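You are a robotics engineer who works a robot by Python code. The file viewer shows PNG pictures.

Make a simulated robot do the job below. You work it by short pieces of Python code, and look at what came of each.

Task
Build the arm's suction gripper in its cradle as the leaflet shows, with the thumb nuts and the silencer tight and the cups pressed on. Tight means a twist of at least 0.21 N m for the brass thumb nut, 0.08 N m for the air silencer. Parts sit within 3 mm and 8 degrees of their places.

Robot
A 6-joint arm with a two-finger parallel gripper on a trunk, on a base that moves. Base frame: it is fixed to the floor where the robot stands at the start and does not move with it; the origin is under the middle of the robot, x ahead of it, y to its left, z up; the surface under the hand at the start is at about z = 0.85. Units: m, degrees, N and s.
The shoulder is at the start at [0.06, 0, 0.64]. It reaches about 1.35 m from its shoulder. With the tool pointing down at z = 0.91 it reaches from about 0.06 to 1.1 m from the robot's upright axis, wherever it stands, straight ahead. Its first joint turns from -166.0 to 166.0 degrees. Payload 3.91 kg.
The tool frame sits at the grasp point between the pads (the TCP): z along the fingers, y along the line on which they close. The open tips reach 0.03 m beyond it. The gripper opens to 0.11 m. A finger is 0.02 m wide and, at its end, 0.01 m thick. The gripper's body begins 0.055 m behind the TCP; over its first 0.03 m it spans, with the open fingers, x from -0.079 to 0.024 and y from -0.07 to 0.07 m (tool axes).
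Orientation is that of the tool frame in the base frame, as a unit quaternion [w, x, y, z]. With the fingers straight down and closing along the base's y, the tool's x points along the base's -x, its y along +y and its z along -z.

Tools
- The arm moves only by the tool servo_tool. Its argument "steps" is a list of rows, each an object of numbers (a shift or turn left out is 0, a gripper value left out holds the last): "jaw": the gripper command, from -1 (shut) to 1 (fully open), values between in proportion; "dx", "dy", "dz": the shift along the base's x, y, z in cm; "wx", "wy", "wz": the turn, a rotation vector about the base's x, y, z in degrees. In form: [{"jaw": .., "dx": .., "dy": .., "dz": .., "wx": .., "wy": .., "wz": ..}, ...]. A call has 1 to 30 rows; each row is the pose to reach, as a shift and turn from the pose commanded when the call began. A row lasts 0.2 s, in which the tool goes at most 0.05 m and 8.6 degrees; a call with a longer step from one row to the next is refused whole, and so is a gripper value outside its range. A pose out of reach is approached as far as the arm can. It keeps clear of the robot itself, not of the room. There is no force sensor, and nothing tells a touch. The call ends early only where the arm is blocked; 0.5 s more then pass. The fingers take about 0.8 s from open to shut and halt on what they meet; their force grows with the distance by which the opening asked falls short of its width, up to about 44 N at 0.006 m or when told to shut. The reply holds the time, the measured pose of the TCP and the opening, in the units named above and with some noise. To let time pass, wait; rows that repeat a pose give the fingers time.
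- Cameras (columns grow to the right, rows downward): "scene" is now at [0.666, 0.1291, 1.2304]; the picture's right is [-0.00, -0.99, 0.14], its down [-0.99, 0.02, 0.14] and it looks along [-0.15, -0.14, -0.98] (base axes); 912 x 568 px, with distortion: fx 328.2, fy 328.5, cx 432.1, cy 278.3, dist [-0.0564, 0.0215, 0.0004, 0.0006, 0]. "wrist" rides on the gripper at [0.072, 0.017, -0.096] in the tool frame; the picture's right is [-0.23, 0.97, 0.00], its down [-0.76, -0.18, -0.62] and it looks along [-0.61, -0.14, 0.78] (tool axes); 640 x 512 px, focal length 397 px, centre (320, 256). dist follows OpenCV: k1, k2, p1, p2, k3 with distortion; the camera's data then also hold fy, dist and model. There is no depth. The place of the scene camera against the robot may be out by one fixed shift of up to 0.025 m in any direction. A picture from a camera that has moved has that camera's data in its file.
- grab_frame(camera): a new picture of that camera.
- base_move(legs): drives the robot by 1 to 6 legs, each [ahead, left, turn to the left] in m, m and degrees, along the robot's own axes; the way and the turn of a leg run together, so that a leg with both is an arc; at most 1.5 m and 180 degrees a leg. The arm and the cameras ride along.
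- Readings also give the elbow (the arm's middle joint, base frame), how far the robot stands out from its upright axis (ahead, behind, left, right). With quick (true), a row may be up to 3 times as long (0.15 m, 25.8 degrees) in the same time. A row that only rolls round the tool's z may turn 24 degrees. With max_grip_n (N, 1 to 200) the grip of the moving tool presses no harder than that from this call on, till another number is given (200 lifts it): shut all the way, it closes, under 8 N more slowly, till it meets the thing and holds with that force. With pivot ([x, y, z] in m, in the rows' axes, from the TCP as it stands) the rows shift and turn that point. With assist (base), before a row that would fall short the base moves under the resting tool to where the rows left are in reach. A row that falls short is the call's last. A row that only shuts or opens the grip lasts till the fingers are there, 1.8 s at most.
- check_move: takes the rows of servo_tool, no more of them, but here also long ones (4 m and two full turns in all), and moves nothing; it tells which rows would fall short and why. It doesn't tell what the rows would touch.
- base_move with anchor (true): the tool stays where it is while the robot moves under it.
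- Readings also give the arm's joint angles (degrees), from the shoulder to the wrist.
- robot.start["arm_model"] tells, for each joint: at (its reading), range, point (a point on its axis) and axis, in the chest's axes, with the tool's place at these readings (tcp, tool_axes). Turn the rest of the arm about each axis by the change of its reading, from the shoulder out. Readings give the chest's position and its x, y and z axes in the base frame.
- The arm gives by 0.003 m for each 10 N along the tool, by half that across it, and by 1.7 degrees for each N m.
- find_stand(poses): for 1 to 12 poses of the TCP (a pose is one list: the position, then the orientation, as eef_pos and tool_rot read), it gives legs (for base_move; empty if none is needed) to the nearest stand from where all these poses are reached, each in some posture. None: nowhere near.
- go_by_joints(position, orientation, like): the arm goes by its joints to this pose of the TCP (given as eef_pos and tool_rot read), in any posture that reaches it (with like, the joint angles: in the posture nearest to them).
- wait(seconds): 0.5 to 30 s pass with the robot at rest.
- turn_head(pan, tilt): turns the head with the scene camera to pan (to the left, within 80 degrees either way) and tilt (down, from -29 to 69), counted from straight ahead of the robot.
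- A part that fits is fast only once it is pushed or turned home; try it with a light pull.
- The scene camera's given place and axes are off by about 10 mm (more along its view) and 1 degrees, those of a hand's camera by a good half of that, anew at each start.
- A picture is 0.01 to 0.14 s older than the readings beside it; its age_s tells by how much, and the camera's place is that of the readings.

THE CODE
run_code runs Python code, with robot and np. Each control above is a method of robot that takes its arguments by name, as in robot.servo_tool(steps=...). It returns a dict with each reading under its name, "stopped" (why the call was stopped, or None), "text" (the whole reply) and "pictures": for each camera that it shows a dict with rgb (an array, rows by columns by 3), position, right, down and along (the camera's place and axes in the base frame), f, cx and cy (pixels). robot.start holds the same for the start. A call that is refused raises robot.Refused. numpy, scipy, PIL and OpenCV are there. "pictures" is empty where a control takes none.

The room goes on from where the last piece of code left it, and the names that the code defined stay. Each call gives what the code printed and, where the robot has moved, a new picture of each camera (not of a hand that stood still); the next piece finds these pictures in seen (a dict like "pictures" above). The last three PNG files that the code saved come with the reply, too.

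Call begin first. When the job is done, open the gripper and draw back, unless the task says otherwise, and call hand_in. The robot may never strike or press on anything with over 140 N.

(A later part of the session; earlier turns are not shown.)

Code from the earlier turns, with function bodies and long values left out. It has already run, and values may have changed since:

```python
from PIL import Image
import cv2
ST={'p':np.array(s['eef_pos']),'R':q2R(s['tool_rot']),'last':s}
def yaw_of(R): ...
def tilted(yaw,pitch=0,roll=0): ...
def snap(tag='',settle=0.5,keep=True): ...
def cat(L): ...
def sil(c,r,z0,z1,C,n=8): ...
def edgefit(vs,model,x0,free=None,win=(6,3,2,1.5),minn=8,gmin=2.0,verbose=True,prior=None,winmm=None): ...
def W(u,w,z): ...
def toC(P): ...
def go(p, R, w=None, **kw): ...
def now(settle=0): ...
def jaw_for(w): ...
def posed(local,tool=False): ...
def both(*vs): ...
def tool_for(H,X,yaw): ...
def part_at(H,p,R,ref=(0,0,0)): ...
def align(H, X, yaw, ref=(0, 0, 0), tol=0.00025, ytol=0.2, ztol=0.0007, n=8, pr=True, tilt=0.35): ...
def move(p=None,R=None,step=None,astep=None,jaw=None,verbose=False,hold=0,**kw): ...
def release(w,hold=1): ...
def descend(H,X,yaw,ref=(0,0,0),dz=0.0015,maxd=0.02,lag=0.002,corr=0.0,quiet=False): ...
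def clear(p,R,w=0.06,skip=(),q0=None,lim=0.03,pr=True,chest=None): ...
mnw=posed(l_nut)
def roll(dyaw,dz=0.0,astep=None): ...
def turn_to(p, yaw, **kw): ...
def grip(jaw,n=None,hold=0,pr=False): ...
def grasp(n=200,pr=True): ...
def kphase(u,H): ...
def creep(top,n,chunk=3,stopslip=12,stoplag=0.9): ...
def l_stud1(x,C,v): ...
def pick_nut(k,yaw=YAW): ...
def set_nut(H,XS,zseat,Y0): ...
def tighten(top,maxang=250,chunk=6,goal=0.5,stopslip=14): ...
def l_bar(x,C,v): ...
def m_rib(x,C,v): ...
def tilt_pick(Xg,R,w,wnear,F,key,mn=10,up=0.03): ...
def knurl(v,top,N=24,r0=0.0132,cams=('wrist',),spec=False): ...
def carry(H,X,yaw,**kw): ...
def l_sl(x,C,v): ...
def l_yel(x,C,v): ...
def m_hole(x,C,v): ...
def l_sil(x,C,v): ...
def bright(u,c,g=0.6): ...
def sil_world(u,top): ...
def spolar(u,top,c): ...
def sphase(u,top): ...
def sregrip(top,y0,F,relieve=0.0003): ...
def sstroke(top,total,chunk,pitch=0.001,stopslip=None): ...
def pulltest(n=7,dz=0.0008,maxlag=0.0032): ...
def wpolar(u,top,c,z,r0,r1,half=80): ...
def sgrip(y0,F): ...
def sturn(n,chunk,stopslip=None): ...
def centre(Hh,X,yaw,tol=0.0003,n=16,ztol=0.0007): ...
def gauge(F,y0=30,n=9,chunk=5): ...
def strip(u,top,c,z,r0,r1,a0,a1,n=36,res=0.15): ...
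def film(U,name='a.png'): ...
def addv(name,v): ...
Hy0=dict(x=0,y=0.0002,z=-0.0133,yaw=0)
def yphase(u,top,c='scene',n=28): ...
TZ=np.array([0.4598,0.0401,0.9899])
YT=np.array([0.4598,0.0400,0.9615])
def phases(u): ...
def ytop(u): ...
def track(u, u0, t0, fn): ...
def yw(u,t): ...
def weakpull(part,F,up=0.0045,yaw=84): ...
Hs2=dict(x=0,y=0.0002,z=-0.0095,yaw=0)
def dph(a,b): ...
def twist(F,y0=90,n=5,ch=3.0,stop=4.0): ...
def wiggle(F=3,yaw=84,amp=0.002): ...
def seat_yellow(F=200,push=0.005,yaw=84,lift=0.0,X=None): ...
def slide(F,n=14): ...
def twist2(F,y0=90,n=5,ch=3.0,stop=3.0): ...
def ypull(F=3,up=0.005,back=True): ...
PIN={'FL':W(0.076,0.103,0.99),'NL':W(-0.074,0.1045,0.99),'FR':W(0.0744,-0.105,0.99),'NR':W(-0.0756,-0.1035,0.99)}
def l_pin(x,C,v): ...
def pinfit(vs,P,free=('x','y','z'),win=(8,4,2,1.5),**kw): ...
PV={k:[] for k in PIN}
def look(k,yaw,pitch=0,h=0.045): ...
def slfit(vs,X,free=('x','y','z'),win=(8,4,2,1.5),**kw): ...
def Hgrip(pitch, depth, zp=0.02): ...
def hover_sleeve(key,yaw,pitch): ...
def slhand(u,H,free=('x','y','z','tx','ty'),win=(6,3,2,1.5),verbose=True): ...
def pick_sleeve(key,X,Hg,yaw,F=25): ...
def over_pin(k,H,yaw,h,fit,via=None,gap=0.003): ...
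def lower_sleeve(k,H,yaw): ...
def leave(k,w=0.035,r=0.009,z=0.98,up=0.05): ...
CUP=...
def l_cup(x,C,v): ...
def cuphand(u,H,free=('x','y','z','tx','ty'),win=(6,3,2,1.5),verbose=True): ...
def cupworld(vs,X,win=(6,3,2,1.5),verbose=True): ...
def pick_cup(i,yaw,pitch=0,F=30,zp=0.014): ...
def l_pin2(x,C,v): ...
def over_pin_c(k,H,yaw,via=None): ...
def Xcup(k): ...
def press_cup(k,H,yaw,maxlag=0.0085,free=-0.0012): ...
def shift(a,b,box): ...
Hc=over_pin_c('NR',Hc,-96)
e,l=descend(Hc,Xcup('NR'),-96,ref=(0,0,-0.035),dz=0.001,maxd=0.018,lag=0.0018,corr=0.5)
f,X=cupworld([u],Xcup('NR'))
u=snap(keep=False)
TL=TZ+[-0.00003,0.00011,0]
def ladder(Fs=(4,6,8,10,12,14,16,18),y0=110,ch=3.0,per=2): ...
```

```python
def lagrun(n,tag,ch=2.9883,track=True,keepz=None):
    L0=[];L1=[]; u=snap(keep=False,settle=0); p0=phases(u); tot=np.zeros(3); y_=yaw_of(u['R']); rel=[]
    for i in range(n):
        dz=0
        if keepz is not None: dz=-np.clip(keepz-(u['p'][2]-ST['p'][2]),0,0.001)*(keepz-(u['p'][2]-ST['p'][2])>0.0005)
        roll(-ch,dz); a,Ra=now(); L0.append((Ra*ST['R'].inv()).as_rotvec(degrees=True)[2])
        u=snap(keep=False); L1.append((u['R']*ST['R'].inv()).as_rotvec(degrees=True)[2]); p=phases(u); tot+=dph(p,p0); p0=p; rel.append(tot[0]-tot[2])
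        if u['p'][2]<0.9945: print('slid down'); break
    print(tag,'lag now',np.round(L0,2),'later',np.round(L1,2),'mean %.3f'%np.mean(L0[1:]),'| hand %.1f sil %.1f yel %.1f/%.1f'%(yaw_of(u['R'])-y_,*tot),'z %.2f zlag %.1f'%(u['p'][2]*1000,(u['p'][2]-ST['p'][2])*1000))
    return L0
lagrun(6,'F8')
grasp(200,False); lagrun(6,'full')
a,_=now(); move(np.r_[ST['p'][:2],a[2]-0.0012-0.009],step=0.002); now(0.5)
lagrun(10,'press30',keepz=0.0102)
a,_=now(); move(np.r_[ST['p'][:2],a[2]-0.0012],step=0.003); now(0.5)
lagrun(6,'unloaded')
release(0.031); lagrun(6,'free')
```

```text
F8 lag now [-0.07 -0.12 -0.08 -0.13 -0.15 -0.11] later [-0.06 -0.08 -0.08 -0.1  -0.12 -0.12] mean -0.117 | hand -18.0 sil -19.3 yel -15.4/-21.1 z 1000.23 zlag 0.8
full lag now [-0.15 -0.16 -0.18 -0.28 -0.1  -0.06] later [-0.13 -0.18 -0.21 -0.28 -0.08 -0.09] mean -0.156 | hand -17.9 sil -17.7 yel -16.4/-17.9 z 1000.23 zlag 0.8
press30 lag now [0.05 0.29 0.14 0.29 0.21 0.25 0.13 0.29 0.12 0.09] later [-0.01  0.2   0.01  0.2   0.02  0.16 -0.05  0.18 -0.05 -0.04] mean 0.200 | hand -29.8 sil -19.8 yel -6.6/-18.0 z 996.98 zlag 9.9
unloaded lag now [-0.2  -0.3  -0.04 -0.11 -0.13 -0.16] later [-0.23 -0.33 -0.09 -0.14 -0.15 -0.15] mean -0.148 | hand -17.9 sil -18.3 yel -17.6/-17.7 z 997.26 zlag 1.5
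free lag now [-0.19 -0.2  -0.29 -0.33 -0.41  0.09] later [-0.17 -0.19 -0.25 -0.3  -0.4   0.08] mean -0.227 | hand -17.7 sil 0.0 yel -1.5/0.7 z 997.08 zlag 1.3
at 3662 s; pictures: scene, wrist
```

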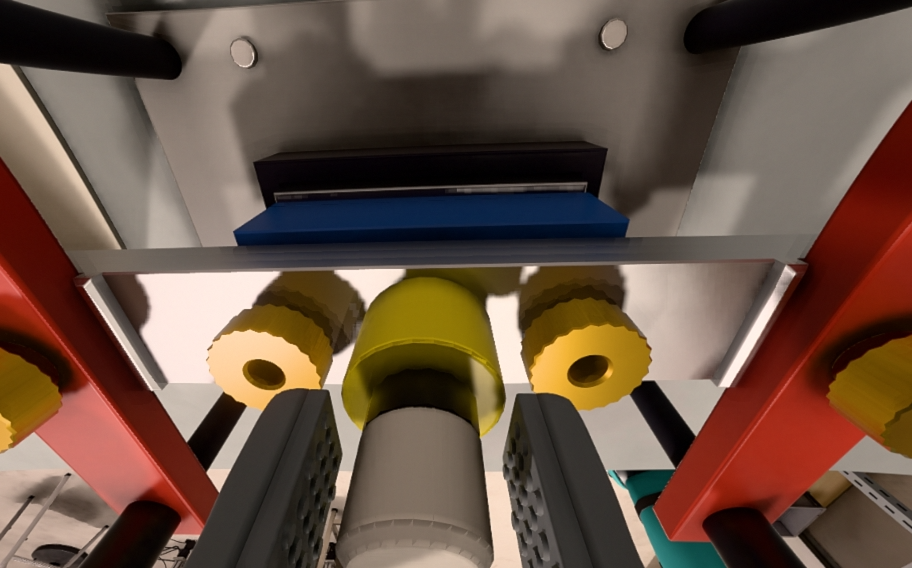

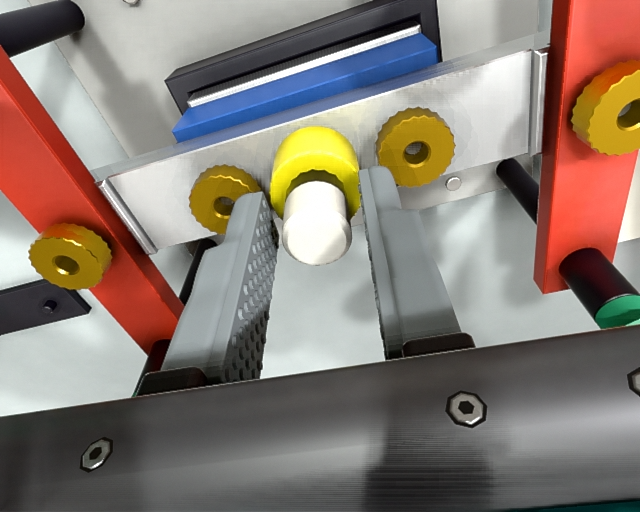

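```python
move(ST['p']+[0,0,0.012],step=0.006); grip(jaw_for(0.046)); roll(84-yaw_of(ST['R']),astep=12)
u=snap(keep=False); print('yellow',((yw(u,YT)-YT)*1000).round(2),'sil',((sil_world(u,TZ)-TZ)*1000).round(2))
p,R=tool_for(Hy0,YT,84); go(p,R,step=0.01,skip=('fing-asm',))
align(Hy0,YT+[0,0.0001,0],84,tol=0.00025,ytol=3,n=8,ztol=0.0008,tilt=0.3); grip(jaw_for(0.040))
grasp(30,False); u0=snap(keep=False); c0=ST['p'].copy(); out=[]
print('cmd-act',((c0-u0['p'])*1000).round(2))
for d in (-1.5,-3,-4.5,-6,-3,0,1,2,2.6,0,-1):
    move(c0+[0,0,d/1000],step=0.002); a,_=now(0.5); out.append('%.1f:%.2f'%(d,(a-u0['p'])[2]*1000))
print(' '.join(out),'cmd-act',((ST['p']-a)*1000).round(2)); release(0.048)
```

```text
yellow [0.51 0.26 0.21] sil [0.43 0.26 0.26]
align 6 err mm [-0.15 -0.25  0.04] deg [-0.22 -0.04  0.22] cmd-act [-0.03  0.46 -1.17]
cmd-act [ 0.16  0.47 -1.27]
-1.5:-0.01 -3.0:-0.03 -4.5:0.07 -6.0:0.05 -3.0:0.07 0.0:-0.01 1.0:-0.01 2.0:-0.01 2.6:-0.01 0.0:-0.01 -1.0:-0.02 cmd-act [ 0.26  0.47 -2.25]
at 3688 s; pictures: scene, wrist
```

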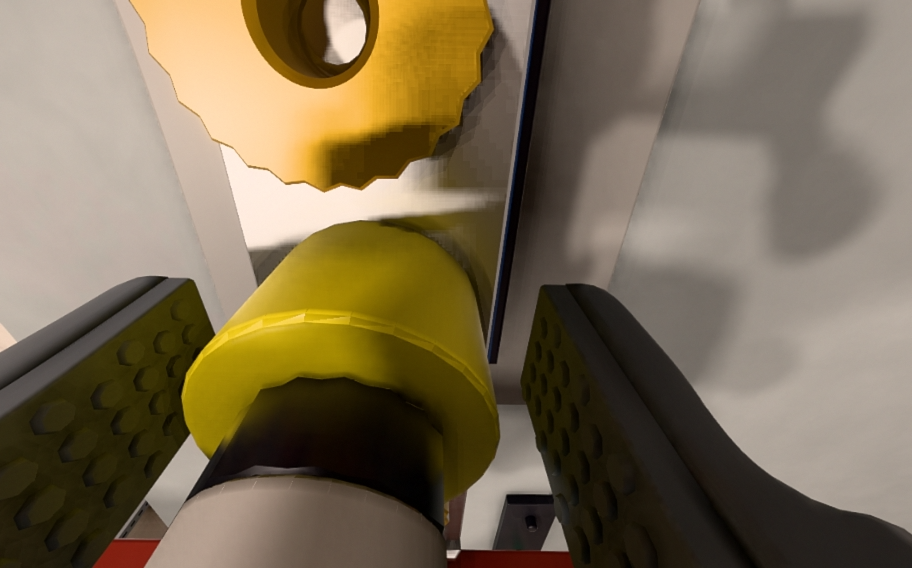

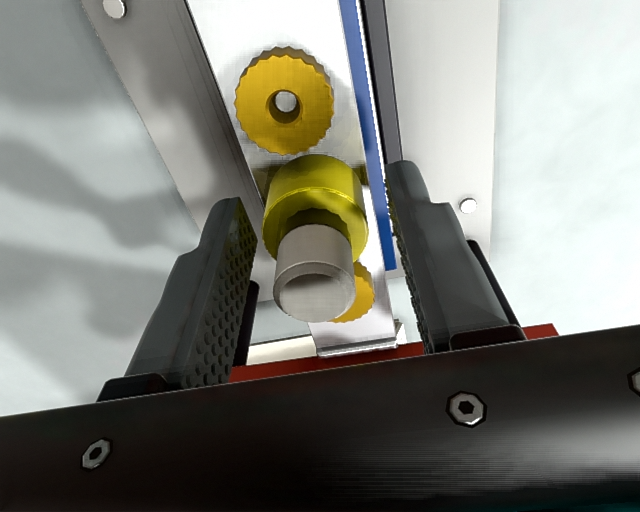

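```python
move(np.r_[ST['p'][:2],1.003],step=0.01); u=snap(keep=False); print('yellow',((yw(u,YT)-YT)*1000).round(2),'sil',((sil_world(u,TZ)-TZ)*1000).round(2))
go(np.r_[ST['p'][:2],1.10],tilted(84),step=0.02,skip=('fing-asm',)); grip(1)
FV=[snap(keep=False)]
turn_to(W(-0.03,0,1.16),174); FV.append(snap(keep=False))
go(W(-0.17,0,1.10),tilted(174,-20),mn=15)
go(W(-0.19,0,1.00),tilted(174,-40),mn=15); FV.append(snap(keep=False))
for k in PIN:
    f,X=cupworld(FV,Xcup(k)+[0,0,0.0005],verbose=False); print('cup',k,(toC(X[None])*1000).round(1),'tilt %.1f %.1f'%(f['tx'],f['ty']))
for w_,z_ in ((0.038,0.9533),(-0.038,0.9533),(0.104,0.9655),(-0.104,0.9655)):
    f=edgefit(both(*FV[:2]),mnw,dict(zip('xyz',W(0,w_,z_)),yaw=0),free=['x','y','z'],win=(6,3,2,1.5),verbose=False); print('nut',(toC(np.array([[f['x'],f['y'],f['z']]]))*1000).round(1))
Image.fromarray(cv2.resize(FV[1]['scene']['rgb'][::-1,::-1],None,fx=1.6,fy=1.6,interpolation=cv2.INTER_CUBIC)).save('a.png')
Image.fromarray(cv2.resize(FV[2]['scene']['rgb'][::-1,::-1],None,fx=2,fy=2,interpolation=cv2.INTER_CUBIC)).save('b.png')
```

```text
yellow [0.1  0.09 0.46] sil [0.01 0.15 0.41]
cup FL [[  76.4  102.2 1015.1]] tilt 0.1 0.4
cup NL [[ -73.4  104.3 1015.4]] tilt 0.2 -0.0
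cup FR [[  75.  -106.2 1015.1]] tilt 0.0 0.2
cup NR [[ -75.  -103.2 1015.3]] tilt -0.2 0.1
nut [[  0.3  37.6 953.1]]
nut [[  0.2 -38.1 953.3]]
nut [[  1.1 103.  965.1]]
nut [[   0.1 -104.3  965. ]]
at 3700 s; pictures: scene, wrist, a.png, b.png
```

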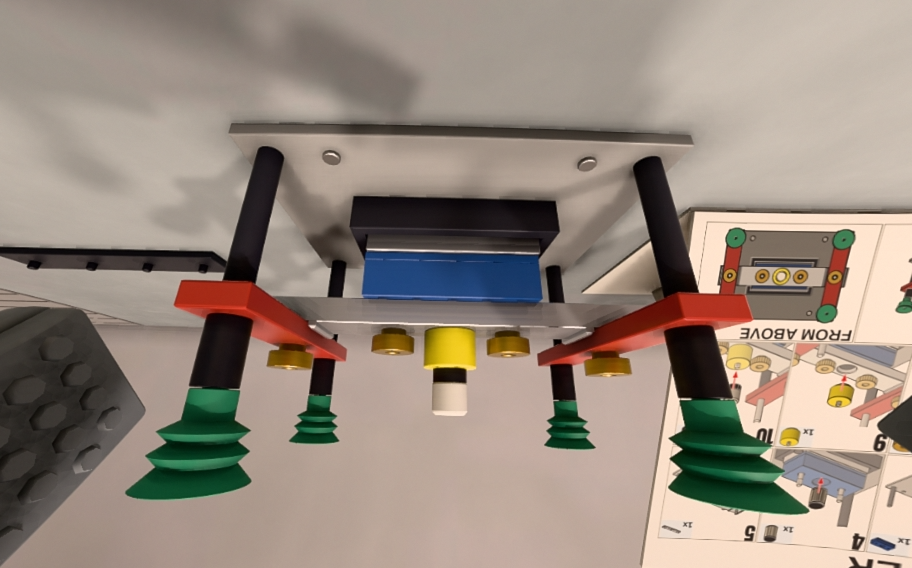

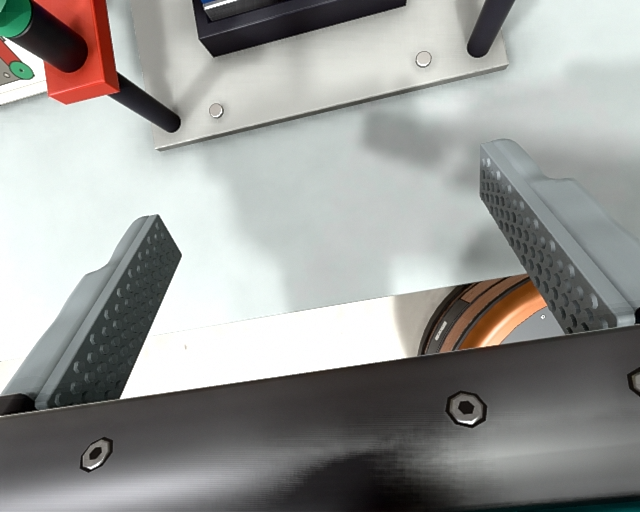

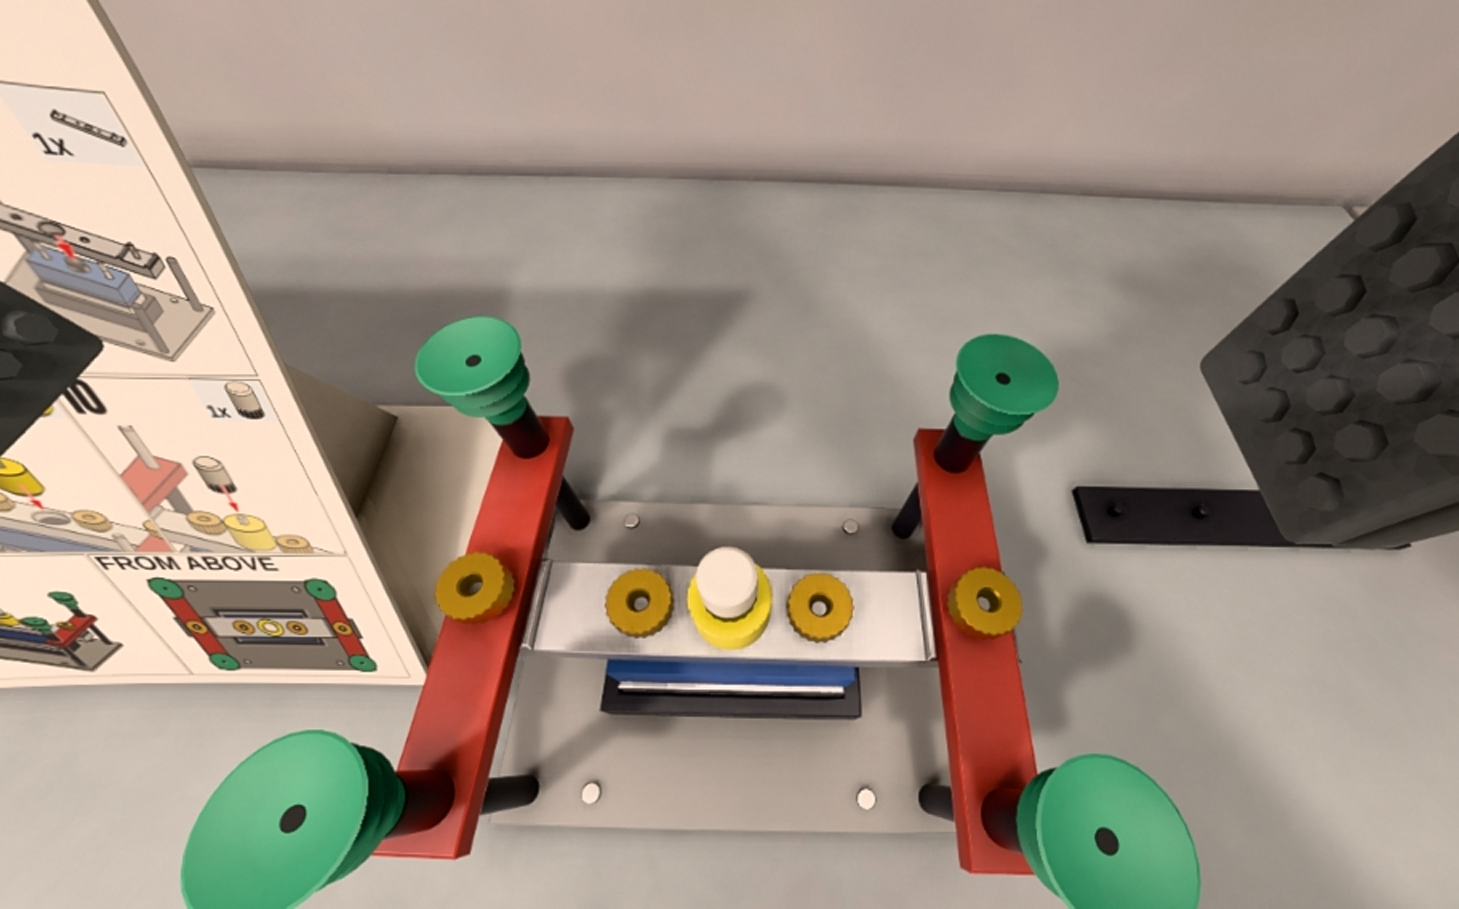

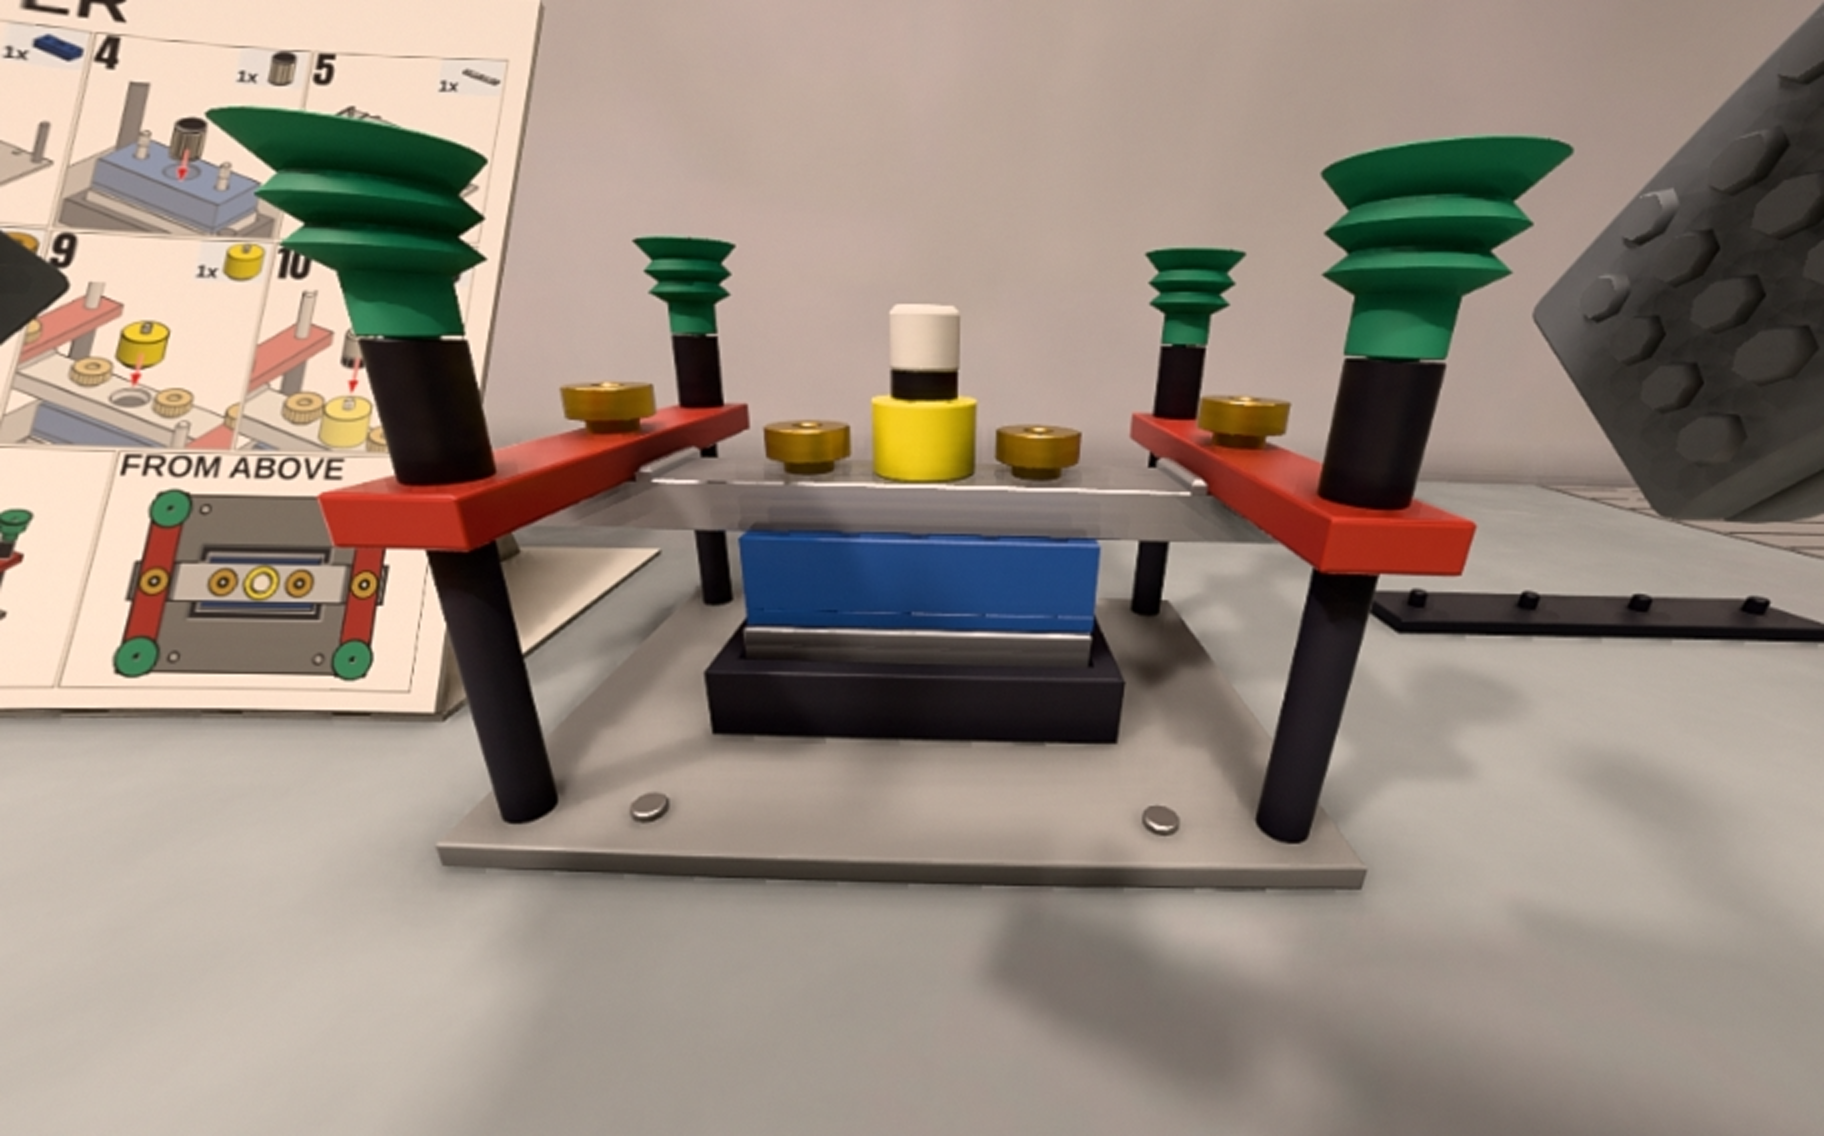

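```python
def l_post(x,C,v): return cat([sil([0,0],x.get('r',0.007),-0.075,-0.012,C,14)])
mpo=posed(l_post,False)
allv=FV+[v for k in PV for v in PV[k]]
CF={}
for k in PIN: CF[k]=cupworld(FV,Xcup(k)+[0,0,0.0005],verbose=False)[1]
for k,(a,b) in dict(FL=(1,1),NL=(-1,1),FR=(1,-1),NR=(-1,-1)).items():
    P=W(0.075*a,0.104*b,0.9375)
    f=edgefit(both(*allv),mpo,dict(x=P[0],y=P[1],z=P[2],yaw=0,r=0.007),free=['x','y','r'],win=(3,2,1.5),verbose=False,gmin=8)
    Q=np.array([f['x'],f['y'],0.9375]); print(k,'post',(toC(Q[None])[0][:2]*1000).round(2),'r %.2f'%(f['r']*1000),'cup-post mm',((CF[k]-Q)[:2]*1000).round(2),'dist %.2f'%(np.hypot(*(CF[k]-Q)[:2])*1000),'close-up dist %.2f'%(np.hypot(*(PIN[k]-Q)[:2])*1000))
```

```text
FL post [ 74.94 104.05] r 6.68 cup-post mm [ 1.27 -1.96] dist 2.34 close-up dist 2.38
NL post [-74.96 103.99] r 6.67 cup-post mm [1.6  0.17] dist 1.61 close-up dist 1.59
FR post [  74.98 -103.97] r 6.63 cup-post mm [-0.27 -2.26] dist 2.28 close-up dist 2.24
NR post [ -74.99 -103.92] r 6.70 cup-post mm [0.12 0.72] dist 0.73 close-up dist 0.71
at 3700 s; pictures: none, as the robot has not moved
```

```python
go(W(-0.19,-0.05,1.12),tilted(174,-20),mn=15)
go(W(-0.16,-0.15,1.28),tilted(174,0),mn=15)
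u=snap(keep=False,settle=3)
print(ST['last']['text'])
for k in PIN:
    f,X=cupworld([u],CF[k],win=(3,2,1.5),verbose=False); print(k,((X-CF[k])*1000).round(1))
Image.fromarray(cv2.resize(u['scene']['rgb'][::-1,::-1],None,fx=2,fy=2,interpolation=cv2.INTER_CUBIC)).save('a.png')
```

```text
NOTE: ["out of reach, approached as far as the arm can: row 6 (row 6: the arm would meet the robot's body; short by 0.007 m and 1.0 degrees)"]
STOPPED: None
Traceback (most recent call last):
  File "code180", line 2, in <module>
    go(W(-0.16,-0.15,1.28),tilted(174,0),mn=15)
    ~~^^^^^^^^^^^^^^^^^^^^^^^^^^^^^^^^^^^^^^^^^
  File "code22", line 16, in go
    return move(p,R,**kw)
  File "code31", line 25, in move
    if r['bad']: raise RuntimeError('move fell short: '+r['text'])
                 ^^^^^^^^^^^^^^^^^^^^^^^^^^^^^^^^^^^^^^^^^^^^^^^^^
RuntimeError: move fell short: time_s: 3703.4
eef_pos: [0.2815, -0.0802, 1.2626]
tool_rot: [0.007, 0.998, -0.057, 0.021]
width: 0.1097
joint angles: [-27.1, -15.0, 0.0, 83.4, -2.0, 109.9, -147.2]
elbow: [-0.1683, -0.3001, 1.2218]
out of reach, approached as far as the arm can: row 6 (row 6: the arm would meet the robot's body; short by 0.007 m and 1.0 degrees)
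joints allow a turn about the tool's z of: [290.0, 0.0]
robot x, y, heading: [-0.129, -0.2546, -0.1]
stands out: [0.505, 0.305, 0.305, 0.305]
chest position: [-0.0691, -0.2501, 0.6393]
chest axes: [[1.0, -0.0013, -0.0014], [0.0013, 1.0, -0.0003], [0.0014, 0.0003, 1.0]]
head pan, tilt: [0.0, 29.0]
at 3703 s; pictures: scene, wrist
```

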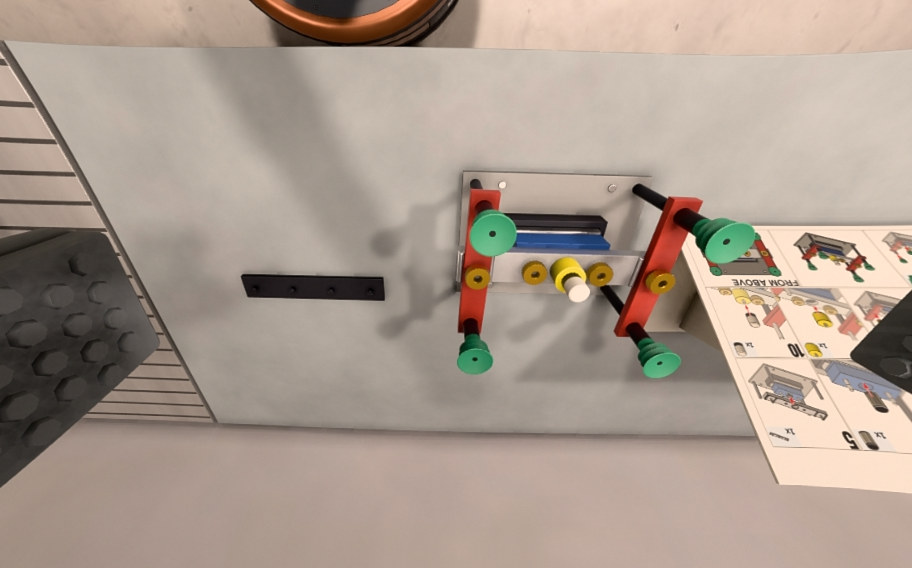

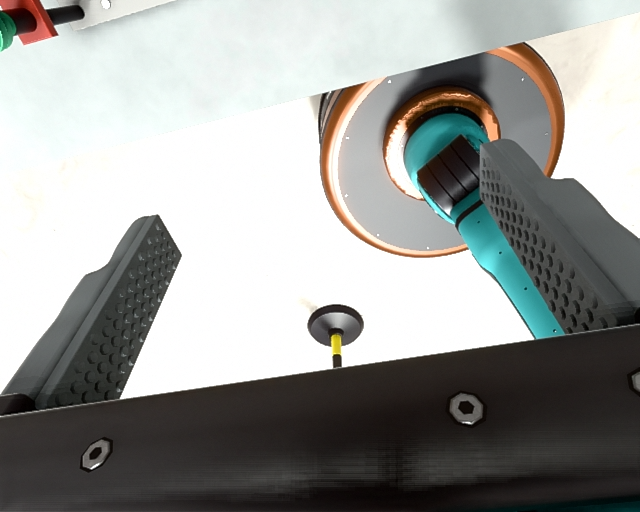

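```python
go([0.32,-0.09,1.22],tilted(165),mn=15)
u=snap(keep=False,settle=4)
print(ST['last']['eef_pos'],ST['last']['width'])
for k in PIN:
    f,X=cupworld([u],CF[k],win=(3,2,1.5),verbose=False); print(k,((X-CF[k])*1000).round(1))
Image.fromarray(cv2.resize(u['scene']['rgb'][::-1,::-1],None,fx=2,fy=2,interpolation=cv2.INTER_CUBIC)).save('a.png')
```

```text
[0.3198, -0.0893, 1.2202] 0.1097
FL [ 0.9  0.9 -0.8]
NL [-0.   0.2 -0.3]
FR [ 1.1 -0.  -1.2]
NR [ 0.  -0.2 -0.5]
at 3709 s; pictures: scene, wrist, a.png
```

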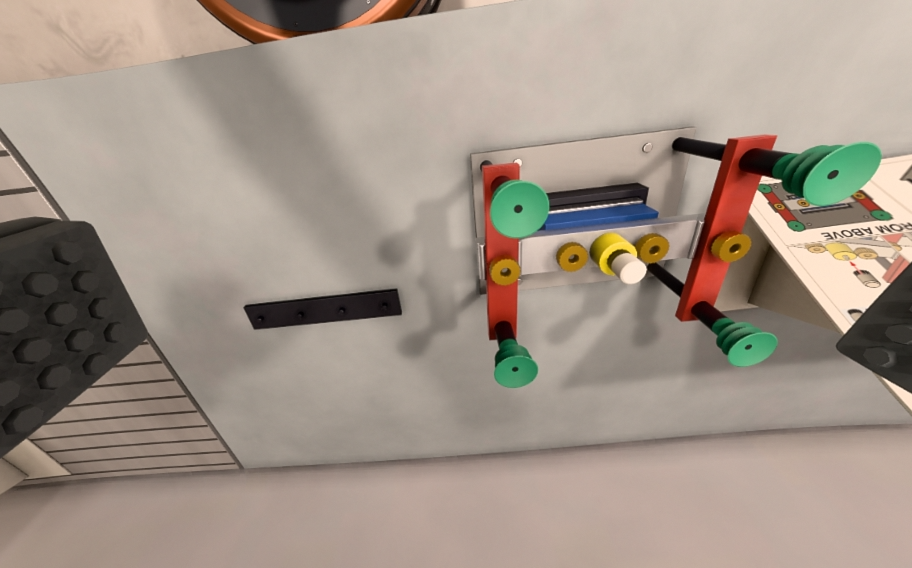

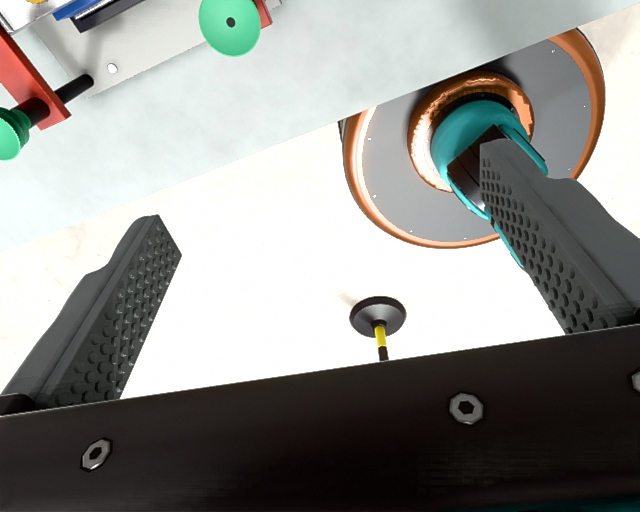

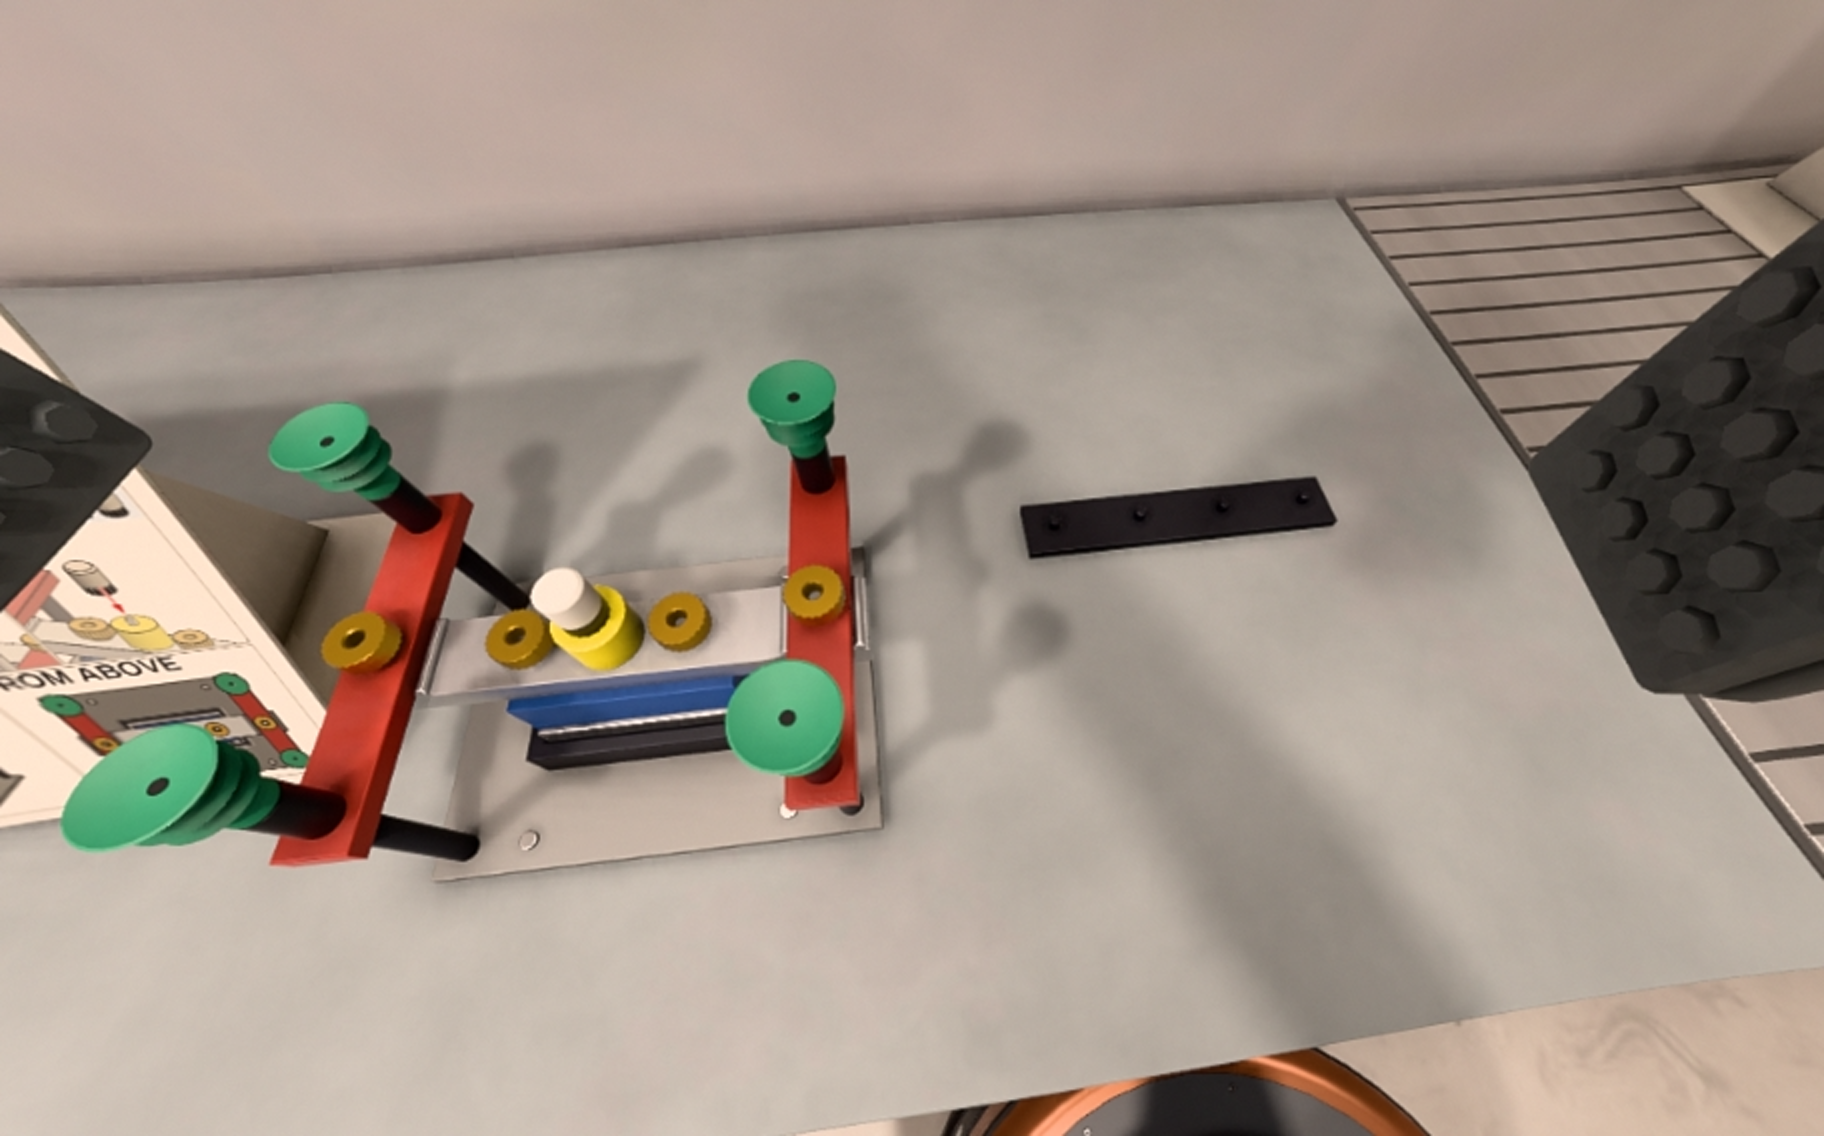

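Request:
hand_in()

```text
Handed in.
```

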